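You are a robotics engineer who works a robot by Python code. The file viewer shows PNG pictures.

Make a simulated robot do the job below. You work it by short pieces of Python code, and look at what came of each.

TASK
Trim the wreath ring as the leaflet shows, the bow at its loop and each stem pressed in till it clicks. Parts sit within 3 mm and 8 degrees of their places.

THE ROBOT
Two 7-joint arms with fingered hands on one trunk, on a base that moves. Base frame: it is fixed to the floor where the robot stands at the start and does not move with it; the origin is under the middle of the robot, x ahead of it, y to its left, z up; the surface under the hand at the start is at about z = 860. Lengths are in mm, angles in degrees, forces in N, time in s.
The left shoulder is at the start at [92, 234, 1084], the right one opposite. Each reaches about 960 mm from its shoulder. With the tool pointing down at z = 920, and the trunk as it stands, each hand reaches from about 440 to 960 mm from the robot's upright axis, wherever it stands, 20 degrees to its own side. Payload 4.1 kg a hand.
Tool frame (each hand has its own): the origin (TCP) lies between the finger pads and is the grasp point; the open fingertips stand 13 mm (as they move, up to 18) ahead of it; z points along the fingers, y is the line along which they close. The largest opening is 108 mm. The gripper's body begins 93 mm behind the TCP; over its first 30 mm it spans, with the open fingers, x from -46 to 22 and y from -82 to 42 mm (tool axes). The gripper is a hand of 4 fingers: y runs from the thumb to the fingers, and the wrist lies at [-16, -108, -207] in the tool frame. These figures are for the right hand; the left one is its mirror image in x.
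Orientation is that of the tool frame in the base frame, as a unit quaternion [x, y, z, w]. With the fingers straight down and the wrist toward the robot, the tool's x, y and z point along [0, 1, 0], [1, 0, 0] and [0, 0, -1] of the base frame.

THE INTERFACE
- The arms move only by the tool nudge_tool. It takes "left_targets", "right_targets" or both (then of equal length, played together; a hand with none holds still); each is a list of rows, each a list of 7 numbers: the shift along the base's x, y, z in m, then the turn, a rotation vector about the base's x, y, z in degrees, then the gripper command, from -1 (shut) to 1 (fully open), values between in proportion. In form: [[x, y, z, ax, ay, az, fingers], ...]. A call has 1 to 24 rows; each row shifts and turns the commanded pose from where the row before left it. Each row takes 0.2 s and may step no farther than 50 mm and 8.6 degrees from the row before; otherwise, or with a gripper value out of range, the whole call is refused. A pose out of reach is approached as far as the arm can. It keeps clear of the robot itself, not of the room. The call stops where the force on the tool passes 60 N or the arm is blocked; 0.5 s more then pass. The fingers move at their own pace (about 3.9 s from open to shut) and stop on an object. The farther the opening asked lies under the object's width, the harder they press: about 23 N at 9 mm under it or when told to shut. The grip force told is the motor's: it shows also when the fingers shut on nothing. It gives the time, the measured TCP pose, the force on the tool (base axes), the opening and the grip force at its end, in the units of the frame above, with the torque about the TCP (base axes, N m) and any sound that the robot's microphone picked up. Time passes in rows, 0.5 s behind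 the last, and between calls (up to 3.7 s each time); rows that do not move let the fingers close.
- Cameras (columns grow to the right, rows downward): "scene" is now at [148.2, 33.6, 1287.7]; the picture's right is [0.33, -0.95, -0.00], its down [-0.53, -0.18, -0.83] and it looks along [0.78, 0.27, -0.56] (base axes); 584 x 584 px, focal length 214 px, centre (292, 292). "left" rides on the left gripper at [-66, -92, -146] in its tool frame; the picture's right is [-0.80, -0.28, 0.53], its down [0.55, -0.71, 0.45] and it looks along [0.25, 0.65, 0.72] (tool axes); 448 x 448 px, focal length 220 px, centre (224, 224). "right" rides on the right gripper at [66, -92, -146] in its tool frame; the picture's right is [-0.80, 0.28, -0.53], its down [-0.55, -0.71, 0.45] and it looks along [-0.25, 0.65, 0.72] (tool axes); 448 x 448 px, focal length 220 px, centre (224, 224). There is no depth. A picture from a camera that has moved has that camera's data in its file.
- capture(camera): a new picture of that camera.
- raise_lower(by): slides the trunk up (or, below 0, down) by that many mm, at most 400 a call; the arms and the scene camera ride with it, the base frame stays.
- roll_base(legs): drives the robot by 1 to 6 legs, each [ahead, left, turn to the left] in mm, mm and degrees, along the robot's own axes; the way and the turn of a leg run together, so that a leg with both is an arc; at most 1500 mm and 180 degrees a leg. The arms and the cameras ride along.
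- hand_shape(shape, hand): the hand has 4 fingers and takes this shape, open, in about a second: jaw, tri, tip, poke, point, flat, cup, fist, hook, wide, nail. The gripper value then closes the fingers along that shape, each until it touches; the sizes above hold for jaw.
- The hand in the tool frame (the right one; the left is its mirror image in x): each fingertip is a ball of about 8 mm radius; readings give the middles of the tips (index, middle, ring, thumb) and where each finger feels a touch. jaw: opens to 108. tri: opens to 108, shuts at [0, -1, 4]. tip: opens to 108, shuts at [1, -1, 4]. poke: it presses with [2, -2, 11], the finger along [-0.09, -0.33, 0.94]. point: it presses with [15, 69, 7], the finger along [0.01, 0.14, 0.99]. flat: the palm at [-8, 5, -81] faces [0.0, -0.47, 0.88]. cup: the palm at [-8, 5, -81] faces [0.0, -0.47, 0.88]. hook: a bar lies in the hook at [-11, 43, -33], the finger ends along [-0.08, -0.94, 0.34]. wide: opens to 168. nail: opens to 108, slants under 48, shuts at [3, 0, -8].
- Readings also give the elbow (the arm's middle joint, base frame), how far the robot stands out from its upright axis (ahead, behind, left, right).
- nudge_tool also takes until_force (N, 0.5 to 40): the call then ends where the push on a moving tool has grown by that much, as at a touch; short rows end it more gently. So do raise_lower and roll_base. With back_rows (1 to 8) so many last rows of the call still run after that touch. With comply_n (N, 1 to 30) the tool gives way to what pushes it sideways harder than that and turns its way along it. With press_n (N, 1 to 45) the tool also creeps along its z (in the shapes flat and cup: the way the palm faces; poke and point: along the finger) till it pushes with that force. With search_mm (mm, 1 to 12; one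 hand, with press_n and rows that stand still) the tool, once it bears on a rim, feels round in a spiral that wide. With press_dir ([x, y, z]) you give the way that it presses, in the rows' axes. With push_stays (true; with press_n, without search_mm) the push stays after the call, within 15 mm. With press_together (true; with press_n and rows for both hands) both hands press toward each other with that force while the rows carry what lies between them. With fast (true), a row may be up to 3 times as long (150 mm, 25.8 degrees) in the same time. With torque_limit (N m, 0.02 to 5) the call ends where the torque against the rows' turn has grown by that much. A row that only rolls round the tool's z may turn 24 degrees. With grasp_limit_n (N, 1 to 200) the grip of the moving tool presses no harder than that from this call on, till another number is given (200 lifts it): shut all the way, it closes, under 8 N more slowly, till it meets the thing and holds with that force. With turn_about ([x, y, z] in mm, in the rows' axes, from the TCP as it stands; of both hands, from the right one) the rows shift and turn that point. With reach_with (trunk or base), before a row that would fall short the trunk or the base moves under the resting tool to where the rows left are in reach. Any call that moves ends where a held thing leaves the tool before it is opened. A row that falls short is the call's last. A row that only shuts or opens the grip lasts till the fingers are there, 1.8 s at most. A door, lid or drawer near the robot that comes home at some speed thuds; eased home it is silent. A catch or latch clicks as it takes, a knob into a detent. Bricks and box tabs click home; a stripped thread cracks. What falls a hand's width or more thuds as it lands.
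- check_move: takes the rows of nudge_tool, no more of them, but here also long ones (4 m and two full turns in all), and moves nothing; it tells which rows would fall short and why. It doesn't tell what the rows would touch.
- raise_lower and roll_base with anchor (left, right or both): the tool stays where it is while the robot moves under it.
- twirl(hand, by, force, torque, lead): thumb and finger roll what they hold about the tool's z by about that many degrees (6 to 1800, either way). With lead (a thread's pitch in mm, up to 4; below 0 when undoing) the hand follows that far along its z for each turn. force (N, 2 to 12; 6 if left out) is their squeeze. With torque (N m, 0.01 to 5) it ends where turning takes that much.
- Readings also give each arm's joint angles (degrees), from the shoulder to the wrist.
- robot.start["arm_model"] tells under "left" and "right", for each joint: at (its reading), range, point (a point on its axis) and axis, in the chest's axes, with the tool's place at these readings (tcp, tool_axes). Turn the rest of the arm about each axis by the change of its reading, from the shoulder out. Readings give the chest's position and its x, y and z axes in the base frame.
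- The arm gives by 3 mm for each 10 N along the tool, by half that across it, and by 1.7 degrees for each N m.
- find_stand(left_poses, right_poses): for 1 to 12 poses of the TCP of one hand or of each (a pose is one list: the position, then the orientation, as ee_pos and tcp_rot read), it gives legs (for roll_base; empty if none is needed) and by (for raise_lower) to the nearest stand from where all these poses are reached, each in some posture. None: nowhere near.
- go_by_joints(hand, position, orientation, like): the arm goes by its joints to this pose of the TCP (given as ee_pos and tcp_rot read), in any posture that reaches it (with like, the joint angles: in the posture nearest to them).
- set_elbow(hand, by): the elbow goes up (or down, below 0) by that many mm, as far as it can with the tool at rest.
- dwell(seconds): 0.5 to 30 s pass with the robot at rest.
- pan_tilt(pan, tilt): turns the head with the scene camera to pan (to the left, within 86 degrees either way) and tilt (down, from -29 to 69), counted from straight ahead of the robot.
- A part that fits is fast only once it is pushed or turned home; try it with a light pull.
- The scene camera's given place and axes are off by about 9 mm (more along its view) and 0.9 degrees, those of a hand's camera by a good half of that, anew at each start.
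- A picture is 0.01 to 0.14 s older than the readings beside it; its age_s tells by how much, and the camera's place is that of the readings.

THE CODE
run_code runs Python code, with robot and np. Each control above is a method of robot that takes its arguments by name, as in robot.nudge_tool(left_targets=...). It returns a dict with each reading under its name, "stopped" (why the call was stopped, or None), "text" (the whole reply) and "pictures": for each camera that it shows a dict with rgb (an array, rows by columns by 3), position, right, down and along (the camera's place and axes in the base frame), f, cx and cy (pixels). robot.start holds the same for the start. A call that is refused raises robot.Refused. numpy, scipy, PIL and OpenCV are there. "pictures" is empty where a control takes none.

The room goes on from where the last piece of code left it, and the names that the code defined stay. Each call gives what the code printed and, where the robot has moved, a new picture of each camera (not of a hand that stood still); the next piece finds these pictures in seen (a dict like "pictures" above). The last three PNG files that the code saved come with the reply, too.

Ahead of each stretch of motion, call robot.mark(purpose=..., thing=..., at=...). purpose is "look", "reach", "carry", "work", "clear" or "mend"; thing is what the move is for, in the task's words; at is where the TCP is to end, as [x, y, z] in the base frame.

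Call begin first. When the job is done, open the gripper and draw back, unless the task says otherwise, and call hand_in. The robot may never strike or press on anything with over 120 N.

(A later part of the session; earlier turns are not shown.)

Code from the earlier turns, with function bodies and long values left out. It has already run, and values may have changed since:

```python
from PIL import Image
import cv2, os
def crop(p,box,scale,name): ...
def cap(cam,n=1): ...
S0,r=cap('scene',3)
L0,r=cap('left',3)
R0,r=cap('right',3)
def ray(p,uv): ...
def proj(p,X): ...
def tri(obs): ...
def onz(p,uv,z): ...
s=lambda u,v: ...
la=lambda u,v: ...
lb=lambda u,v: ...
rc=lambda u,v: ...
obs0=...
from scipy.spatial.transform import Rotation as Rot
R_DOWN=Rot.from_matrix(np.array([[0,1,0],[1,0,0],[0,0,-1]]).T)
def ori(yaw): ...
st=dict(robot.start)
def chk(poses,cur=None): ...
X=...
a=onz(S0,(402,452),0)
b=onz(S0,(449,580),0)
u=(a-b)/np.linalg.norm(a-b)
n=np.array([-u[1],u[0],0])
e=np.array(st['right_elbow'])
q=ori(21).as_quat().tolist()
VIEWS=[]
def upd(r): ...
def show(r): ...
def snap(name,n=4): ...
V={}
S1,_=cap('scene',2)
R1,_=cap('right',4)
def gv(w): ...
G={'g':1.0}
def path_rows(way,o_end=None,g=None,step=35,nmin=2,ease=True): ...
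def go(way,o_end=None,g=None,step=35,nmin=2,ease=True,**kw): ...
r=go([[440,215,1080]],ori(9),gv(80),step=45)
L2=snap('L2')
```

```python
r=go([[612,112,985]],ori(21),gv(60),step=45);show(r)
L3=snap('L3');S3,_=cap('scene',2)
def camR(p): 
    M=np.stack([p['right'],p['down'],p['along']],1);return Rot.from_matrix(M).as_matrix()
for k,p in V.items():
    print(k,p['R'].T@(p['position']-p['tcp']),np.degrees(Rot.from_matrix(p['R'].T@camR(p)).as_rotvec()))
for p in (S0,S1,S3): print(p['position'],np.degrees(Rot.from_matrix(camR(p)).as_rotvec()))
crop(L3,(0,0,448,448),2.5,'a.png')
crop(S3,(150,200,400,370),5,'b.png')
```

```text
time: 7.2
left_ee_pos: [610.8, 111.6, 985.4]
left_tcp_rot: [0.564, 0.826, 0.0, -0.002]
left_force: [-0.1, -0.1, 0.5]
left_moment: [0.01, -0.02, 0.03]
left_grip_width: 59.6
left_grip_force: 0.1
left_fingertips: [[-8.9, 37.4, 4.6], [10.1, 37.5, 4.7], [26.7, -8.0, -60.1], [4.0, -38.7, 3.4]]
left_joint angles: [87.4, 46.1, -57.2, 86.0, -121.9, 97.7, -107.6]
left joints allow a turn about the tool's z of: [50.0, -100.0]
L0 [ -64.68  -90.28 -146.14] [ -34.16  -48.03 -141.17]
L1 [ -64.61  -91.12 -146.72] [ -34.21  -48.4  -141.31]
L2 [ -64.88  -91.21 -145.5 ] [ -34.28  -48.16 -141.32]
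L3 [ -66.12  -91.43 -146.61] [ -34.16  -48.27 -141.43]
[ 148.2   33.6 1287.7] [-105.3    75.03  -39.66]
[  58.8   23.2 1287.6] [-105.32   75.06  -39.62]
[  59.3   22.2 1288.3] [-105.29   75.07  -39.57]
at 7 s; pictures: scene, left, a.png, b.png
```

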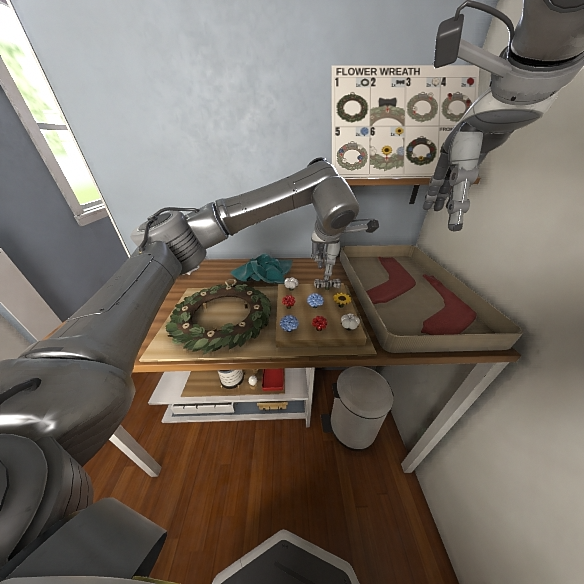

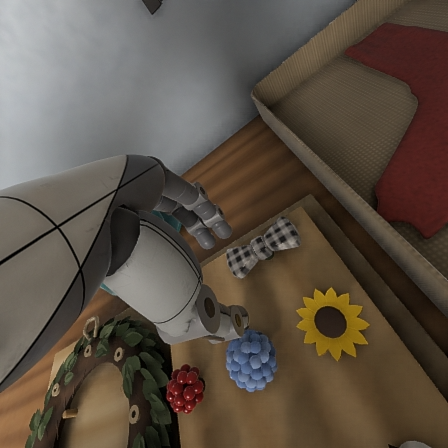

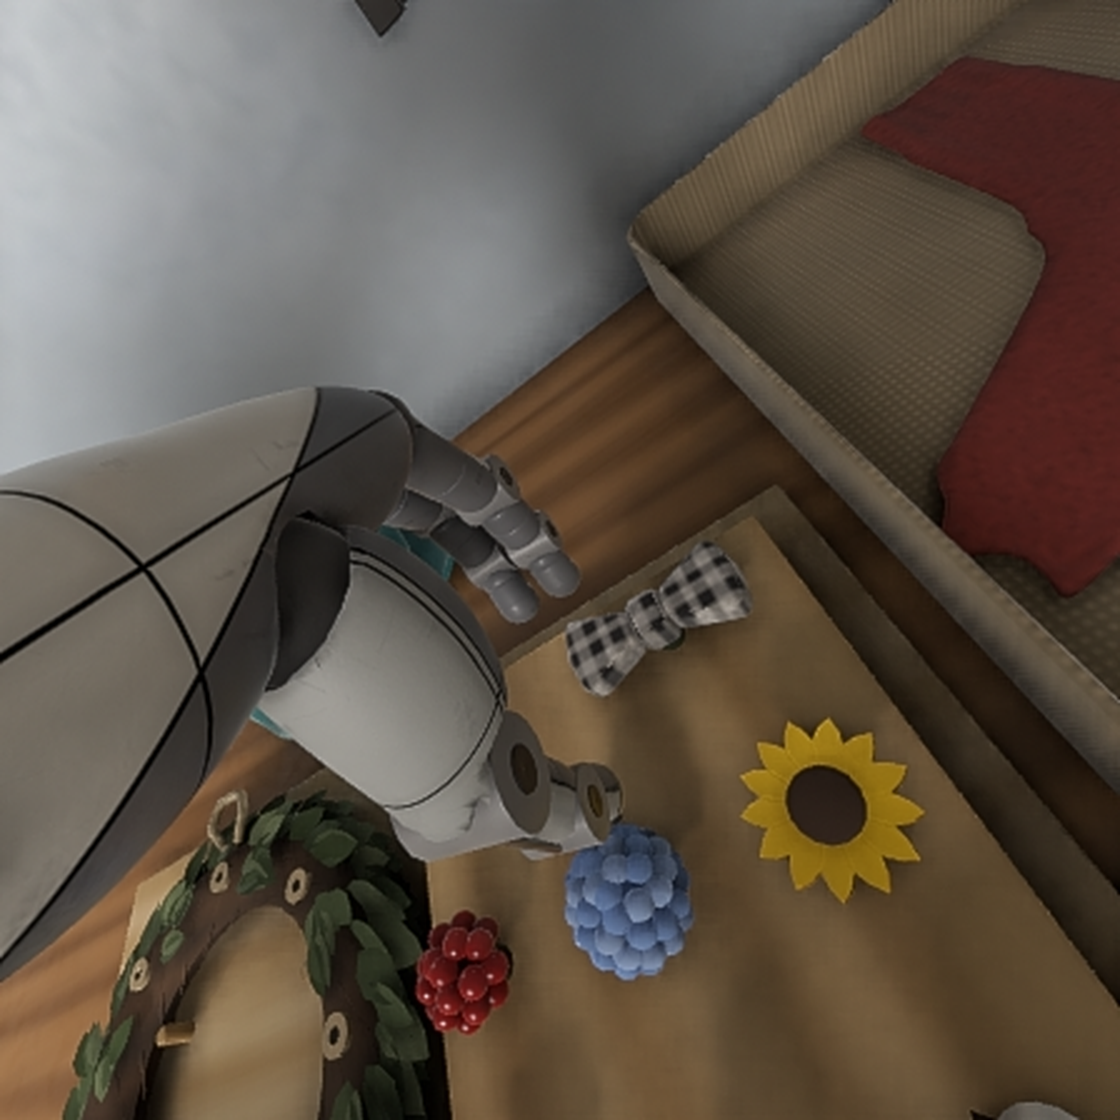

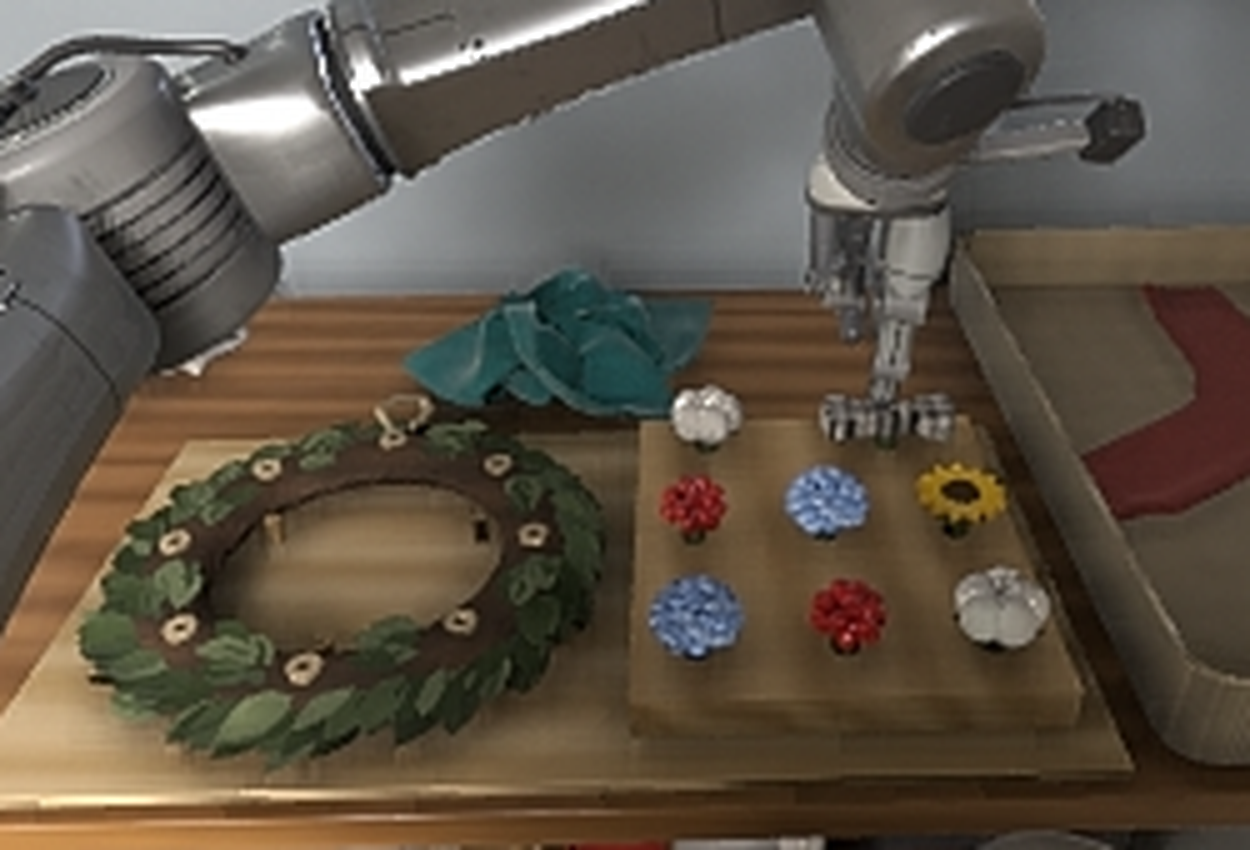

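```python
from scipy import ndimage as ni, optimize as op
def sample(p,uv):
    uv=np.asarray(uv,np.float32)
    return cv2.remap(p['rgb'].astype(np.float32),uv[...,0]-0.5,uv[...,1]-0.5,cv2.INTER_CUBIC)
def topdown(p,c,half,res):
    a=np.arange(-half,half+1e-6,res)
    # picture up = +x, picture right = -y
    XX,YY=np.meshgrid(-a,-a,indexing='ij')
    W=np.stack([c[0]+XX,c[1]+YY,np.full_like(XX,c[2])],-1)
    return sample(p,proj(p,W)),W
def lookat(p,uv,dist,half,res):
    o,d=ray(p,uv);e1=np.cross(d,[0,0,1]);e1/=np.linalg.norm(e1);e2=np.cross(d,e1)
    a=np.arange(-half,half+1e-6,res);B,A=np.meshgrid(a,a,indexing='ij')
    W=o+d*dist+A[...,None]*e1+B[...,None]*e2
    return sample(p,proj(p,W)),W
def blob(m):
    m=ni.binary_fill_holes(m);l,n=ni.label(m);c=m.shape[0]//2
    if n==0: return None
    k=l[c,c] or (np.argmax(np.bincount(l.ravel())[1:])+1)
    return l==k
def vis(im,m):
    v=np.clip(im*1.3,0,255).astype(np.uint8).copy();v[m&~ni.binary_erosion(m)]=(0,255,0)
    return cv2.resize(v,(130,130),interpolation=cv2.INTER_AREA)
def refine(p,name,uv):
    for it in range(2):
        if name[0]=='s' and name!='sun':
            im,W=topdown(p,onz(p,uv,900),14,0.2);g=im[...,0];c=g.shape[0]//2
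            rr=np.hypot(*np.meshgrid(np.arange(g.shape[0])-c,np.arange(g.shape[0])-c))*0.2
            th=(np.percentile(g[rr<8],75)+np.median(g[(rr>10)&(rr<13)]))/2
            m=blob((g>th)&(rr<12))
            h=cv2.convexHull(np.argwhere(m)[:,::-1].astype(np.int32));m=cv2.fillConvexPoly(np.zeros(m.shape,np.uint8),h,1)>0
        elif name=='sun':
            im,W=topdown(p,onz(p,uv,933),18,0.25);g=im[...,0];c=g.shape[0]//2
            rr=np.hypot(*np.meshgrid(np.arange(g.shape[0])-c,np.arange(g.shape[0])-c))*0.25
            th=(np.median(g[rr<6])+np.median(g[(rr>13)&(rr<16)]))/2;m=blob(g<th)
        else:
            dist=np.linalg.norm(onz(p,uv,926)-p['position']);im,W=lookat(p,uv,dist,30,0.4)
            R_,G_,B_=im[...,0],im[...,1],im[...,2]
            f={'r':R_-1.45*G_,'b':B_-R_,'w':B_-0.6*R_}[name[0]]
            c=f.shape[0]//2;rr=np.hypot(*np.meshgrid(np.arange(f.shape[0])-c,np.arange(f.shape[0])-c))*0.4
            fi=np.median(f[rr<12]);fo=np.median(f[(rr>25)&(rr<30)]);m=blob(f>fo+0.4*(fi-fo))
        uv=proj(p,W[m].mean(0))
    res=np.linalg.norm(W[0,0]-W[0,1])
    return uv,2*np.sqrt(m.sum()/np.pi)*res,vis(im,m)
V.update(S0=S0,S1=S1,R0=R0,R1=R1)
h=lambda u,v:(u/2.5,v/2.5)
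s3=lambda u,v:(150+u/5,200+v/5)
init={'S0':{'s6':s(218,298),'s7':s(332,207)},'L0':{},'R0':{},
'L1':{'s0':(211,251),'s1':(237,235),'s2':(263,241),'s3':(277,272),'s4':(263,311),'wA':(262,185),'rA':(288,204),'bA':(326,226),'bB':(311,178),'rB':(352,195),'sun':(334,149),'wB':(379,162)},
'L2':{'s1':h(526,675),'s2':h(604,726),'s4':h(557,1003),'s5':h(444,1018),'s6':h(382,920),'wA':h(633,524),'rA':h(707,619),'bA':h(827,747),'bB':h(806,532),'rB':h(954,641),'sun':h(909,434)},
'L3':{'s0':h(220,877),'s1':h(296,886),'s2':h(335,1035),'s7':h(139,975),'rA':h(464,972),'bB':h(629,901),'sun':h(826,805)},
'S1':{'s1':s3(497,464),'s2':s3(532,534),'s3':s3(460,621),'s4':s3(303,667),'s5':s3(179,628),'s6':s3(175,541),'s7':s3(266,468),'wA':s3(707,414),'rA':s3(693,503),'bA':s3(696,616),'bB':s3(827,499),'rB':s3(848,613),'sun':s3(961,490),'wB':s3(1002,607)},
'R1':{'wA':(30,157),'bB':(54,210),'rB':(31,262),'sun':(103,222),'wB':(88,271)}}
for k,o in obs0.items():
    if k.startswith(('blk','brd','bow')): continue
    for p,uv in o:
        init['S0' if p is S0 else 'L0' if p is L0 else 'R0'][k]=uv
OBS={}
def addobs(view,d,tiles):
    for k,uv in d.items():
        uv2,dia,t=refine(V[view],k,uv);OBS[(view,k)]=uv2
        cv2.putText(t,f'{view} {k} {dia:.1f}',(2,12),0,0.42,(255,255,255),1);tiles.append(t)
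def sheet(tiles,name,nc=10):
    tiles=list(tiles)
    while len(tiles)%nc: tiles.append(np.zeros_like(tiles[0]))
    Image.fromarray(np.vstack([np.hstack(tiles[i:i+nc]) for i in range(0,len(tiles),nc)])).save(name)
tiles=[]
for v,d in init.items(): addobs(v,d,tiles)
sheet(tiles,'a.png')
crop(L3,(180,180,320,300),9,'b.png')
```

```text
at 7 s; pictures: a.png, b.png
```

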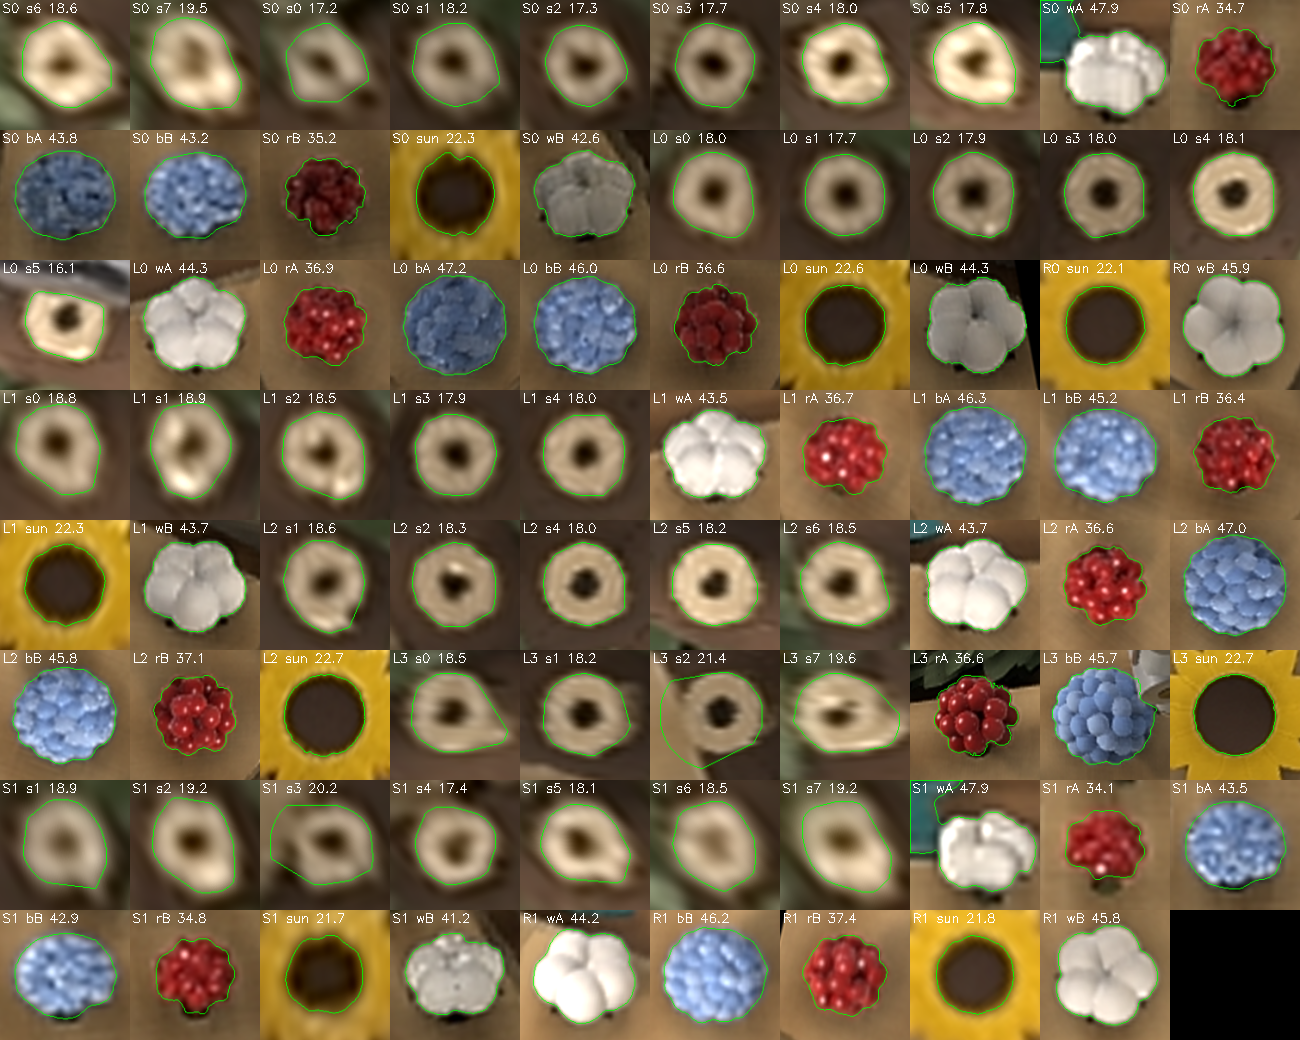

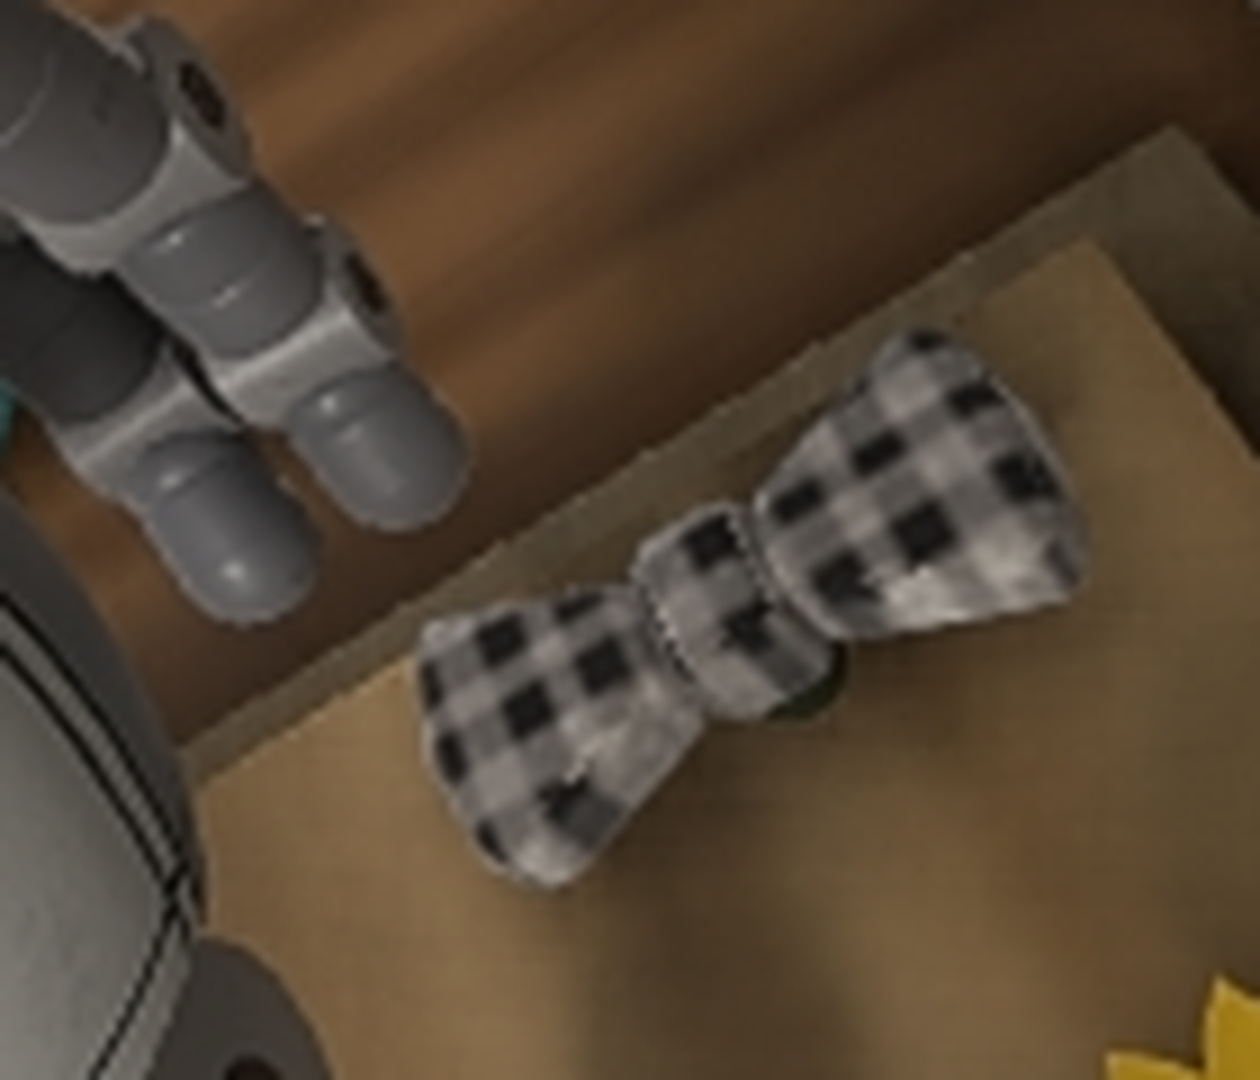

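```python
for k in [('S0','wA'),('L0','s5'),('L3','s2'),('S1','s3'),('S1','wA'),('L3','bB'),('L0','wB')]: OBS.pop(k,None)
# nominal camera in the tool frame (mean over the readings)
def nominal():
    Ls=[p for k,p in V.items() if k[0]=='L']
    t=np.mean([p['R'].T@(p['position']-p['tcp']) for p in Ls],0)
    Rm=Rot.from_matrix([p['R'].T@camR(p) for p in Ls]).mean().as_matrix()
    return t,Rm
tn,Rn=nominal();print(tn,Rn.T)
def toolcam(t,Rm): return dict(position=t,right=Rm[:,0],down=Rm[:,1],along=Rm[:,2],f=219.7,cx=224.,cy=224.)
def mark(p,box,scale,pts,name=None,rad=None,gain=1.0):
    im=Image.fromarray(np.clip(p['rgb']*gain,0,255).astype(np.uint8)).crop(box);im=np.array(im.resize((int(im.width*scale),int(im.height*scale)),Image.BICUBIC))
    for i,uv in enumerate(pts):
        c=(int(round((uv[0]-box[0])*scale)),int(round((uv[1]-box[1])*scale)))
        cv2.circle(im,c,2,(0,255,0),-1)
        if rad is not None: cv2.circle(im,c,int(rad[i]*scale),(0,255,0),1)
    if name: Image.fromarray(im).save(name)
    return im
ims=[]
for k in ('L1','L2','L3'):
    p=V[k];uv=proj(toolcam(tn,Rn),p['tips']);print(k,uv[:2])
    ims.append(mark(p,(185,195,240,255),9,uv[:2],rad=[8.3,8.3],gain=1.4))
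Image.fromarray(np.hstack(ims)).save('a.png')
crop(L2,(225,80,385,240),8,'b.png')
crop(L2,(280,290,400,380),8,'c.png')
```

```text
[ -65.07  -91.01 -146.24] [[-0.8  -0.28  0.53]
 [ 0.55 -0.7   0.45]
 [ 0.25  0.65  0.72]]
L1 [[216.42 214.73]
 [200.66 224.63]]
L2 [[220.14 224.88]
 [204.6  234.47]]
L3 [[222.96 232.57]
 [207.19 243.24]]
at 7 s; pictures: a.png, b.png, c.png
```

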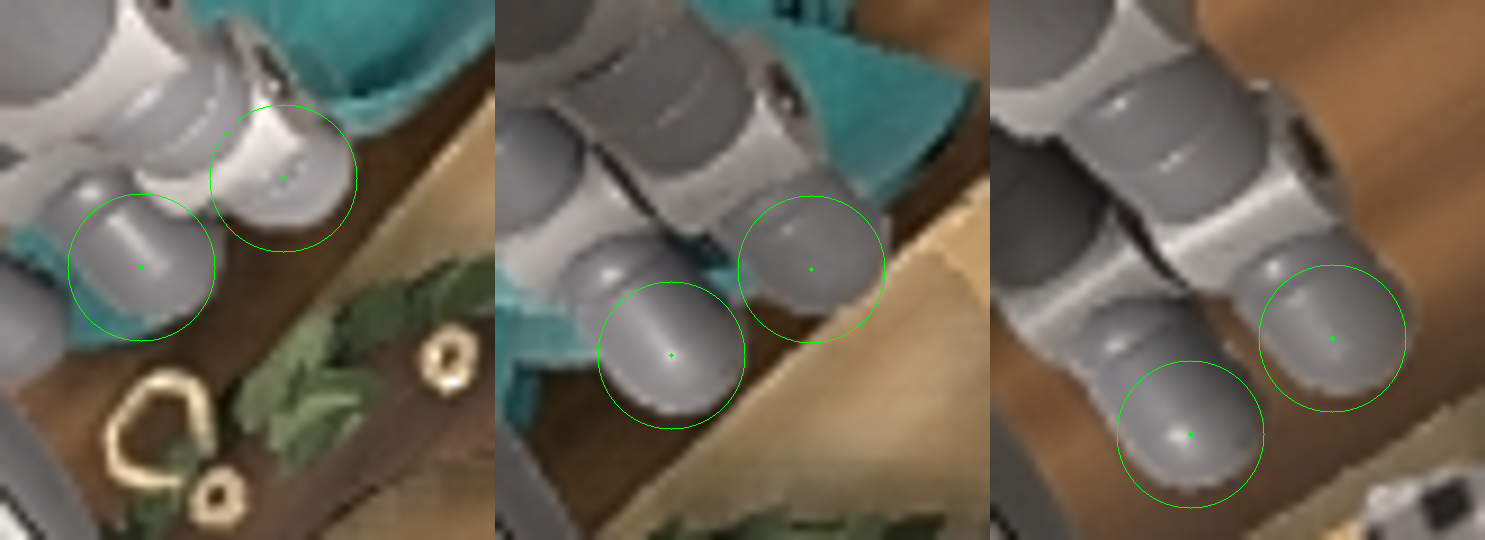

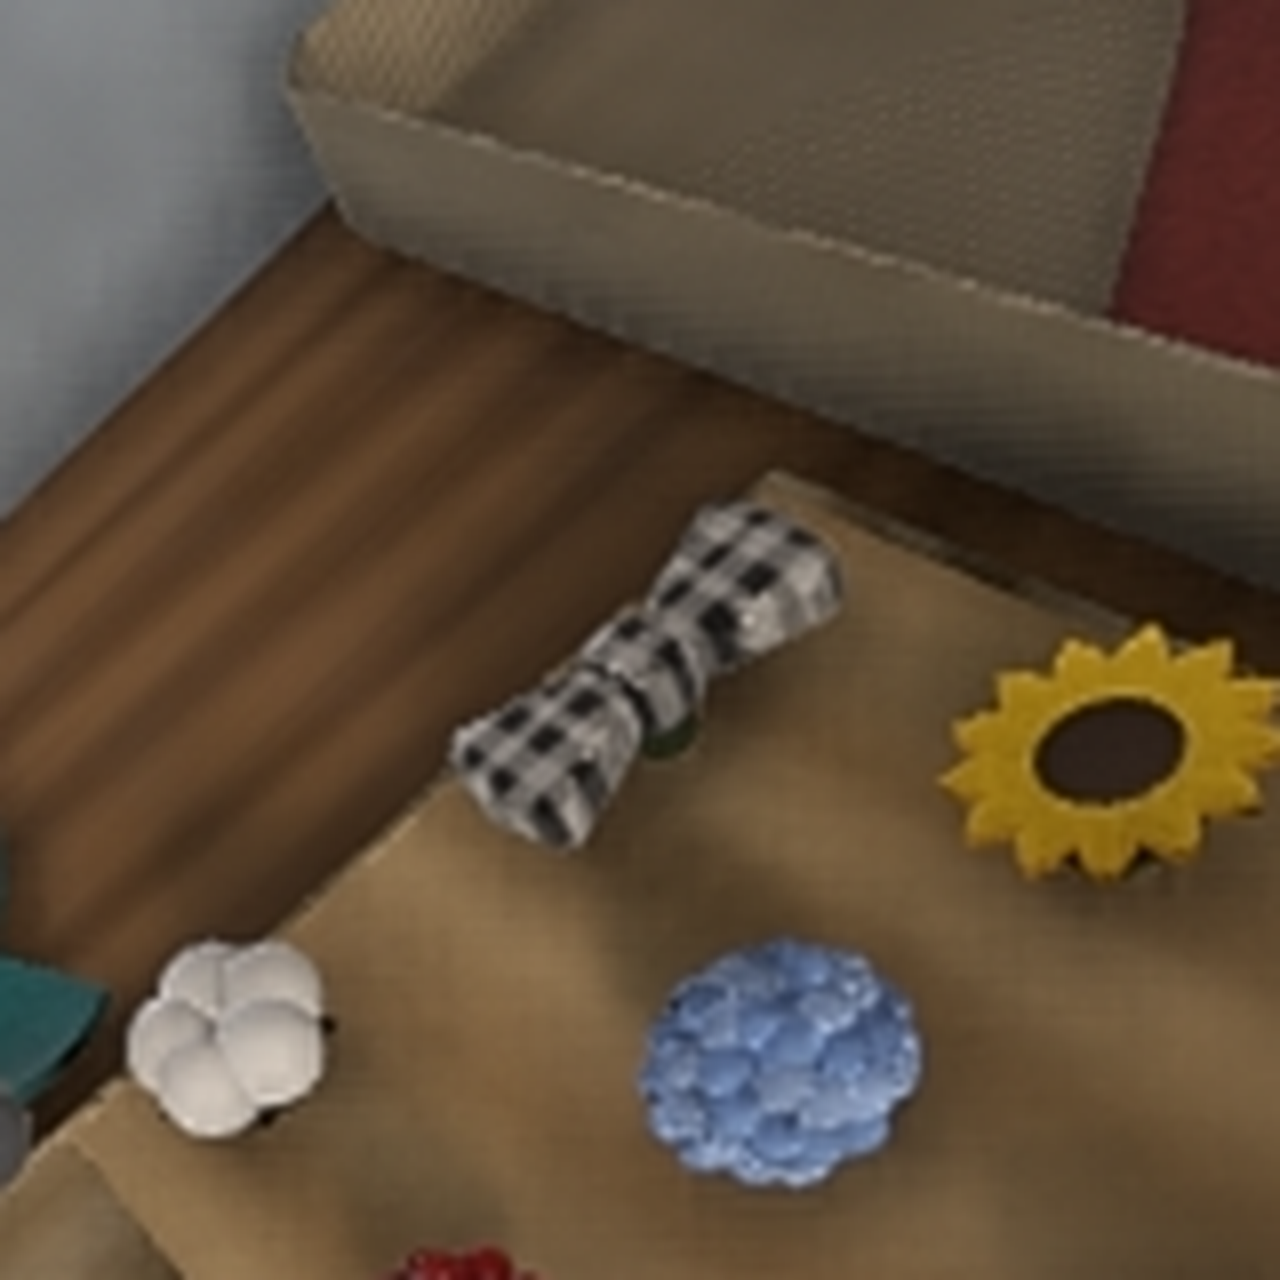

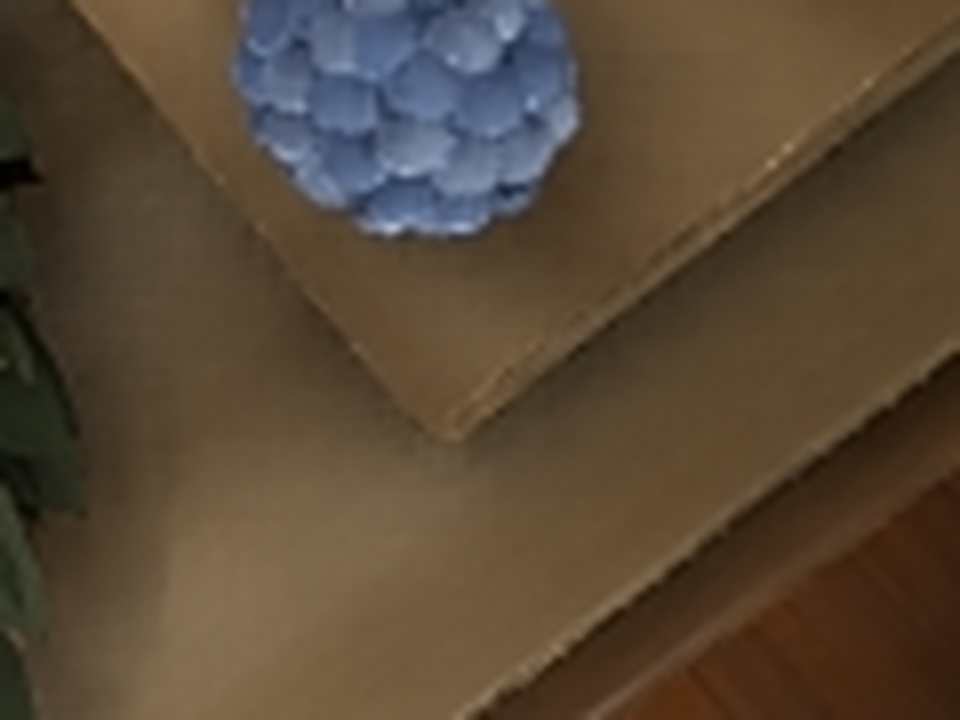

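```python
l2=lambda u,v:np.array((225+u/8,80+v/8));l3=lambda u,v:np.array((180+u/9,180+v/9))
for k,(a,b) in {'q1':((529,708),(545,740)),'q2':((600,664),(585,704)),'q3':((501,640),(514,720)),'q4':((709,540),(629,629)),'q5':((795,500),(675,592)),'q6':((877,449),(715,557)),'q7':((919,531),(757,580)),'k_fr':((1087,238),(775,474))}.items():
    OBS[('L3',k)]=l3(*a);OBS[('L2',k)]=l2(*b)
OBS[('L2','k_fl')]=l2(70,1137);OBS[('L2','k_nl')]=np.array((280+440/8,290+432/8))
OBS[('L3','d_fr')]=l3(1173,126);OBS[('R0','d_fr')]=np.array(rc(628,232))
for k,n in (('blk_nl','k_nl'),('blk_fl','k_fl'),('blk_fr','k_fr'),('blk_nr','k_nr'),('brd_nr','d_nr')):
    for p,uv in obs0[k]: OBS[('S0' if p is S0 else 'L0' if p is L0 else 'R0',n)]=np.array(uv)
TIP=[(V['L3']['tips'][0],(223.9,231.2)),(V['L3']['tips'][1],(207.2,241.4)),(V['L2']['tips'][0],(221.0,222.2)),(V['L2']['tips'][1],(204.8,233.1)),(V['L1']['tips'][1],(201.9,222.7)),(V['L1']['tips'][0],(216.4,212.7))]
def corr(p,m,e=None):
    Rc=camR(p);pos=p['position']+Rc@m[:3];Rc=Rc@Rot.from_rotvec(np.radians(m[3:6])).as_matrix()
    if e is not None: pos=pos+e[:3];Rc=Rot.from_rotvec(np.radians(e[3:])).as_matrix()@Rc
    return dict(position=pos,right=Rc[:,0],down=Rc[:,1],along=Rc[:,2],f=p['f'],cx=p['cx'],cy=p['cy'],rgb=p.get('rgb'))
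EXTRA=[]
def BA(tipsig=1.5,verbose=True,ring=True):
    global M,E,X,C,TC,tn,Rn
    tn,Rn=nominal()
    cnt={}
    for v,k in OBS: cnt.setdefault(k,[]).append(v)
    names=[k for k in cnt if len(cnt[k])>1];views=sorted({v for v,k in OBS})
    x0=np.r_[np.zeros(18+6*len(views)),np.concatenate([tri([(V[v],OBS[(v,k)]) for v in cnt[k]])[0] for k in names])]
    byv={v:[k for k in names if (v,k) in OBS] for v in views}
    sig=lambda v,k:{'s':0.25,'r':0.5,'b':0.5,'w':0.8,'q':0.4,'k':0.6,'d':0.6}[k[0]]
    def unpack(x):
        M=dict(zip('LRS',x[:18].reshape(3,6)));E=dict(zip(views,x[18:18+6*len(views)].reshape(-1,6)));X=dict(zip(names,x[18+6*len(views):].reshape(-1,3)));return M,E,X
    def res(x):
        M,E,X=unpack(x);r=[]
        for v in views:
            c=corr(V[v],M[v[0]],E[v]);ks=byv[v]
            if ks: r.append(((proj(c,np.array([X[k] for k in ks]))-np.array([OBS[(v,k)] for k in ks]))/np.array([sig(v,k) for k in ks])[:,None]).ravel())
            r.append(E[v]/np.array([.3,.3,.3,.04,.04,.04]))
        for c,sc in (('L',.55),('R',.55),('S',1)): r.append(M[c]/(sc*np.array([6,6,9,.6,.6,.6])))
        tc=corr(toolcam(tn,Rn),M['L'])
        for t,uv in TIP: r.append((proj(tc,t)-uv)/tipsig)
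        if ring:
            z=np.array([X[f's{i}'][2] for i in range(8)]);r.append((z-z.mean())/0.2)
        for f in EXTRA: r.append(f(M,X,tc))
        return np.concatenate(r)
    sol=op.least_squares(res,x0,loss='soft_l1',f_scale=2.0,x_scale='jac');M,E,X=unpack(sol.x)
    sd=np.sqrt(np.diag(np.linalg.inv(sol.jac.T@sol.jac)));sM,sE,sX=unpack(sd)
    C={v:corr(V[v],M[v[0]],E[v]) for v in views};TC=corr(toolcam(tn,Rn),M['L'])
    print('rms',np.sqrt(np.mean(sol.fun**2)))
    for c in 'LRS': print(c,M[c],sM[c])
    if verbose:
        for k in sorted(names): print(k,X[k],sX[k],' '.join(f'{v}:{np.linalg.norm(proj(C[v],X[k])-OBS[(v,k)]):.1f}' for v in cnt[k]))
BA()
def ringfit():
    Sx=np.array([X[f's{i}'] for i in range(8)]);c=Sx.mean(0);d=Sx-c
    print('centre',c,'radii',np.hypot(d[:,0],d[:,1]),'angles',(np.degrees(np.arctan2(d[:,1],d[:,0]))+45*np.arange(8))%360)
ringfit()
```

```text
rms 0.5274967288067723
L [-0.36  0.84  5.69 -0.26 -0.15 -0.25] [0.72 0.81 2.96 0.16 0.11 0.15]
R [ 2.05  6.9  -0.63 -0.5   0.12 -0.24] [2.48 2.82 2.87 0.31 0.26 0.26]
S [-1.21 -0.18 -8.11 -0.06 -0.13  0.4 ] [2.05 2.04 3.33 0.2  0.19 0.17]
bA [433.42 162.34 918.91] [1.82 1.42 2.35] S0:0.1 L0:0.1 L1:0.0 L2:0.0 S1:0.1
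bB [549.28 122.86 918.84] [1.76 1.49 2.28] S0:0.1 L0:0.2 L1:0.2 L2:0.1 S1:0.1 R1:0.2
d_fr [751.23  52.61 857.62] [10.87  2.78 15.41] L3:0.0 R0:0.0
d_nr [450.98 -59.25 868.32] [2.   1.95 3.21] S0:0.1 R0:0.1
k_fl [626.18 271.86 899.77] [4.1  2.12 4.83] L2:0.2 S0:0.1 L0:0.2
k_fr [708.74  60.89 898.6 ] [2.53 1.68 3.21] L3:0.9 L2:0.9 S0:1.4 L0:2.2 R0:0.9
k_nl [388.03 180.85 897.18] [1.9  1.52 3.27] L2:0.8 S0:0.6 L0:2.2
k_nr [469.1  -29.61 892.67] [1.92 1.84 3.08] S0:0.2 R0:0.1
q1 [645.15 131.93 923.71] [1.62 1.56 2.28] L3:0.0 L2:0.0
q2 [648.71 121.54 924.27] [1.64 1.57 2.31] L3:0.1 L2:0.2
q3 [654.95 135.75 924.02] [1.64 1.58 2.31] L3:0.1 L2:0.1
q4 [662.2  106.33 924.15] [1.7  1.58 2.38] L3:0.1 L2:0.1
q5 [664.68  94.76 924.58] [1.72 1.58 2.42] L3:0.0 L2:0.0
q6 [669.43  84.36 923.45] [1.77 1.59 2.47] L3:0.1 L2:0.1
q7 [657.42  80.38 923.47] [1.73 1.58 2.45] L3:0.2 L2:0.3
rA [521.43 195.39 919.19] [1.61 1.39 1.87] S0:0.1 L0:0.1 L1:0.1 L2:0.1 L3:0.1 S1:0.3
rB [460.52  89.93 918.29] [1.69 1.54 2.11] S0:0.2 L0:0.1 L1:0.2 L2:0.1 S1:0.1 R1:0.2
s0 [549.39 418.33 901.4 ] [1.63 1.23 1.82] S0:0.4 L0:0.2 L1:0.0 L3:0.2
s1 [546.96 338.85 901.27] [1.57 1.21 1.81] S0:0.1 L0:0.2 L1:0.2 L2:0.3 L3:0.1 S1:0.2
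s2 [488.62 284.01 901.32] [1.63 1.24 1.82] S0:0.2 L0:0.0 L1:0.1 L2:0.1 S1:0.3
s3 [408.75 287.   901.33] [1.74 1.27 1.82] S0:0.1 L0:0.0 L1:0.1
s4 [354.   345.48 901.34] [1.82 1.26 1.82] S0:0.3 L0:0.0 L1:0.1 L2:0.0 S1:0.2
s5 [356.45 425.72 901.33] [1.86 1.41 1.82] S0:0.1 L2:0.1 S1:0.2
s6 [415.04 480.19 901.34] [1.83 1.49 1.82] S0:0.0 L2:0.1 S1:0.1
s7 [494.36 476.78 901.29] [1.72 1.49 1.82] S0:0.0 L3:0.0 S1:0.1
sun [577.08  50.01 923.66] [1.58 1.54 2.  ] S0:0.1 L0:0.3 R0:0.1 L1:0.1 L2:0.2 L3:0.1 S1:0.1 R1:0.2
wA [614.57 219.81 920.55] [2.6  1.74 3.42] L0:0.1 L1:0.0 L2:0.2 R1:0.2
wB [488.37  16.9  920.14] [1.83 1.7  2.57] S0:0.1 R0:0.3 L1:0.2 S1:0.1 R1:0.3
centre [451.7  382.05 901.33] radii [104.22 104.6  104.76 104.3  104.32 104.79 104.77 103.9 ] angles [20.37 20.61 20.64 20.69 20.52 20.37 20.48 20.76]
at 7 s; pictures: none, as the robot has not moved
```

```python
def td(view,c,half,res,grid=10,gain=1.3):
    p=C[view] if isinstance(view,str) else view
    im,W=topdown(p,c,half,res);im=np.clip(im*gain,0,255).astype(np.uint8).copy();n=im.shape[0];ov=im.copy()
    for a in np.arange(-(half//grid)*grid,half+1,grid):
        i=int(round((a+half)/res));col=(255,0,0) if a==0 else (0,255,0)
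        cv2.line(ov,(i,0),(i,n),col,1);cv2.line(ov,(0,i),(n,i),col,1)
    return cv2.addWeighted(im,0.65,ov,0.35,0)
ims=[td(v,[655,104,916],50,0.2) for v in ('R0','R1','L3','L2','L0','S0')]
Image.fromarray(np.vstack([np.hstack(ims[:3]),np.hstack(ims[3:])])).save('a.png')
# leaflet, rectified
o=np.array([800,130,1190.]);u=np.array([np.sin(np.radians(20)),-np.cos(np.radians(20)),0]);w=np.array([0.15,0.05,1])
a,b=np.meshgrid(np.arange(0,400,0.35),np.arange(260,-30,-0.35))
Image.fromarray(np.clip(sample(R0,proj(C['R0'],o+a[...,None]*u+b[...,None]*w))*1.1,0,255).astype(np.uint8)).save('b.png')
```

```text
at 7 s; pictures: a.png, b.png
```

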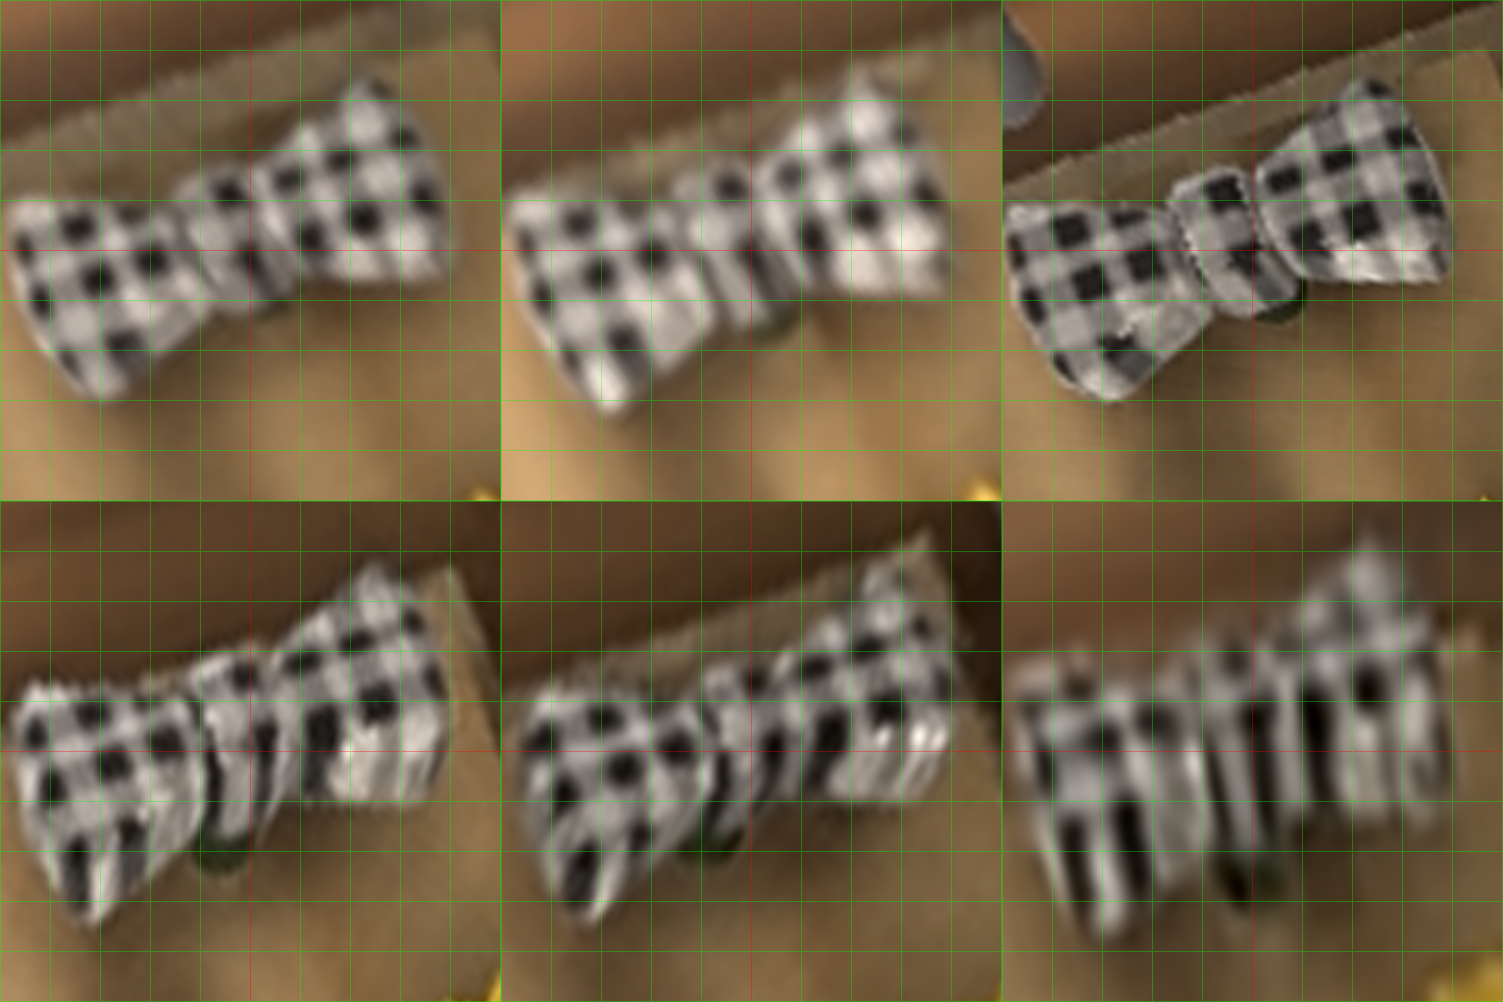

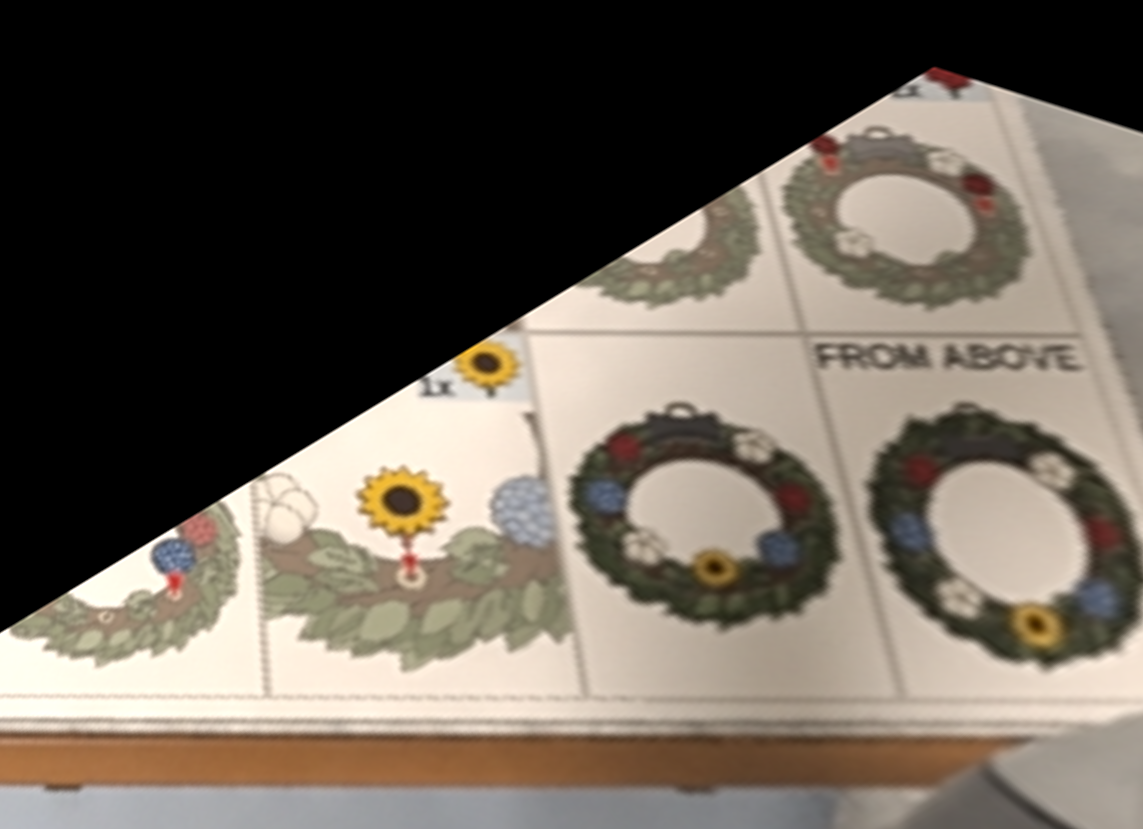

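```python
r=go([[645,109,972],[656.5,107.5,952],[656.7,107.4,921.5]],ori(19.6),gv(44),step=22);show(r)
L4=snap('L4')
def truetcp(p):
    Rt=camR(p)@Rn.T;return p['position']-Rt@tn,Rt
def pose(p):
    t,Rt=truetcp(p);return t,np.degrees((Rot.from_matrix(Rt)*R_DOWN.inv()).as_euler('xyz'))
print(pose(L4))
c4=corr(L4,M['L'])
mark(L4,(170,200,310,340),8,[proj(c4,[656.7,107.6,916])]+[proj(c4,X[f'q{i}']) for i in range(1,8)]+list(proj(TC,L4['tips'])),'a.png',gain=1.3)
```

```text
time: 9.5
left_ee_pos: [656.7, 109.1, 920.9]
left_tcp_rot: [0.579, 0.816, 0.001, 0.001]
left_force: [-0.3, -0.7, -0.7]
left_moment: [-0.02, 0.0, -0.02]
left_grip_width: 42.7
left_grip_force: 0.1
left_fingertips: [[-9.0, 30.3, 4.9], [10.5, 29.7, 4.1], [26.7, -8.0, -60.1], [2.2, -29.8, 2.4]]
left_joint angles: [83.5, 42.5, -60.3, 78.5, -126.0, 88.3, -111.3]
left joints allow a turn about the tool's z of: [50.0, -90.0]
(array([656.24, 107.11, 920.2 ]), array([ 0.08, -0.22, 19.24]))
at 10 s; pictures: scene, left, a.png
```

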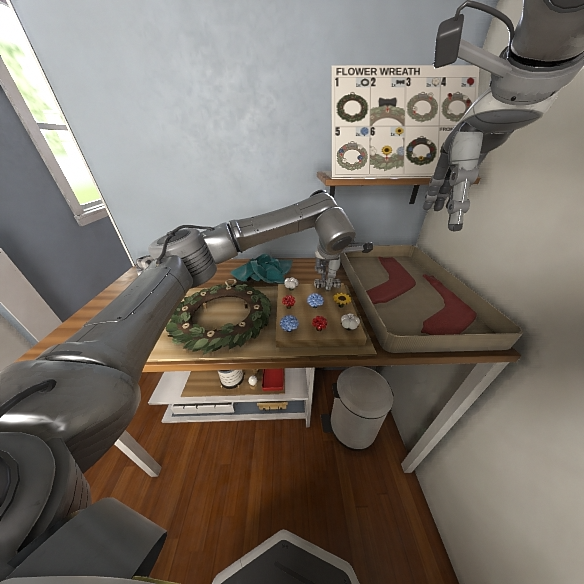

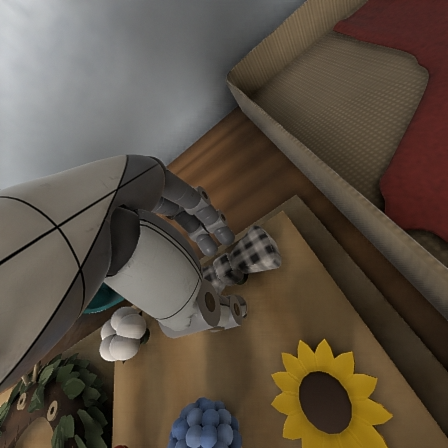

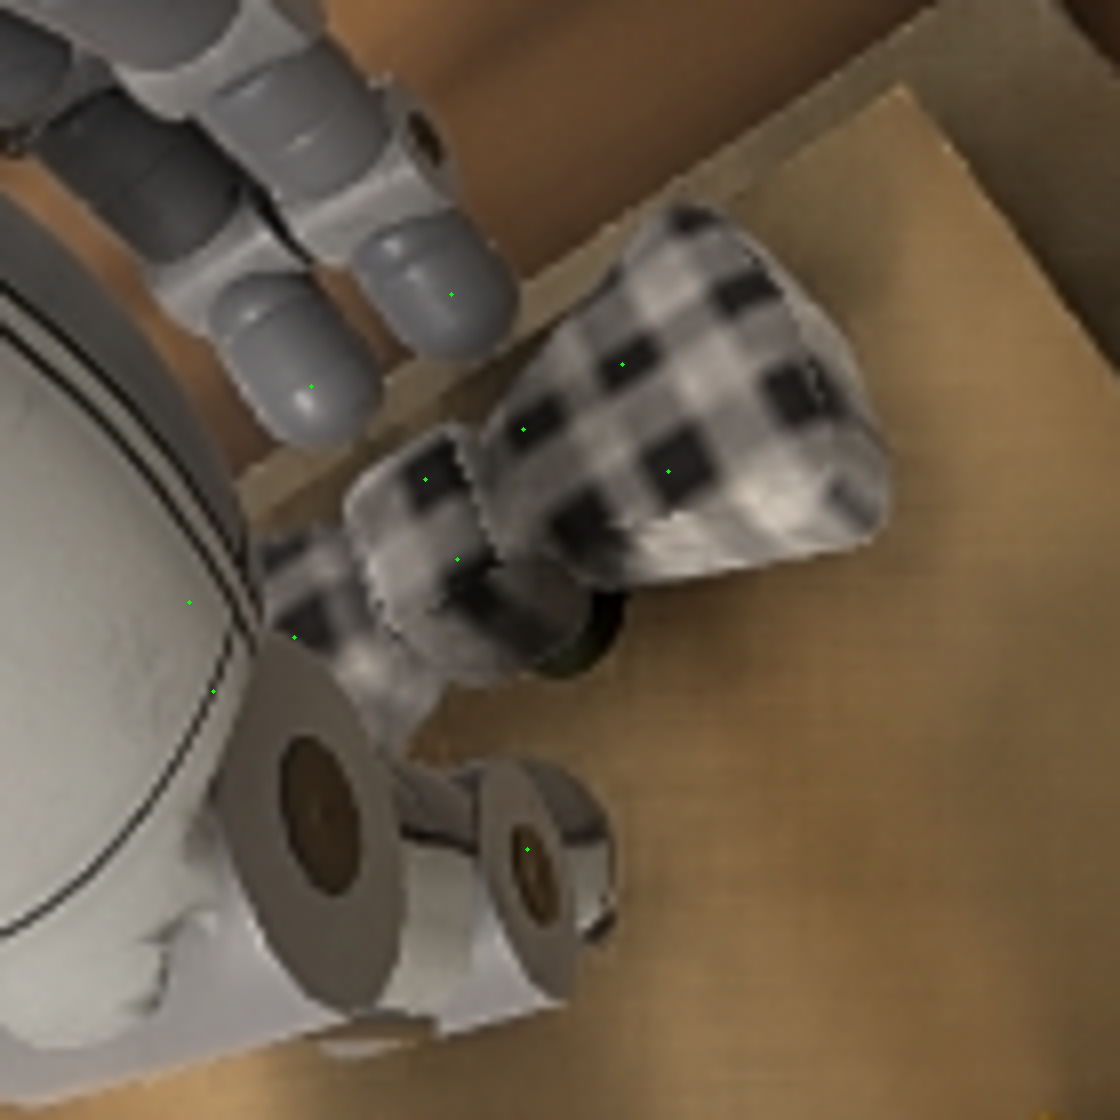

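```python
l4=lambda u,v:np.array((170+u/8,200+v/8))
for k,a in {'q2':(305,628),'q4':(434,474),'q5':(532,422),'q6':(630,364),'q7':(679,466),'k_fr':(903,86)}.items(): OBS[('L4',k)]=l4(*a)
tiles=[];addobs('L4',{'sun':(325,402),'s1':(52,411),'s0':(22,402),'wA':(124,335)},tiles);sheet(tiles,'b.png',4)
for k in [('L0','k_fr'),('L0','k_nl'),('S0','k_fr')]: OBS.pop(k,None)
def grip(g,n=2,**kw):
    G['g']=g;return upd(robot.nudge_tool(left_targets=[[0,0,0,0,0,0,g]]*n,**kw))
r=grip(-1,3);show(r)
L5=snap('L5');print(pose(L5))
c=corr(L5,M['L'])
mark(L5,(170,200,310,340),8,[proj(c,X[f'q{i}']) for i in range(1,8)]+list(proj(TC,L5['tips'])),'a.png',gain=1.3)
```

```text
time: 11.8
left_ee_pos: [657.0, 109.0, 920.7]
left_tcp_rot: [0.579, 0.816, 0.001, 0.001]
left_force: [1.3, 0.8, 1.0]
left_mean force: [0.66, -0.04, -0.06]
left_moment: [-0.01, -0.04, 0.01]
left_grip_width: 14.0
left_grip_force: 23.8
left_fingertips: [[-9.4, 14.4, 5.6], [8.8, 15.2, 4.9], [27.8, -7.5, -69.0], [0.4, -17.4, 2.6]]
left_touch: [[-7.9, 8.9, 4.8], [7.9, 9.8, 3.9], -, [0.3, -12.9, 2.4]]
left_joint angles: [83.4, 42.5, -60.3, 78.5, -126.1, 88.3, -111.3]
left joints allow a turn about the tool's z of: [50.0, -90.0]
(array([656.49, 107.06, 920.03]), array([ 0.05, -0.26, 19.23]))
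at 12 s; pictures: scene, left, b.png, a.png
```

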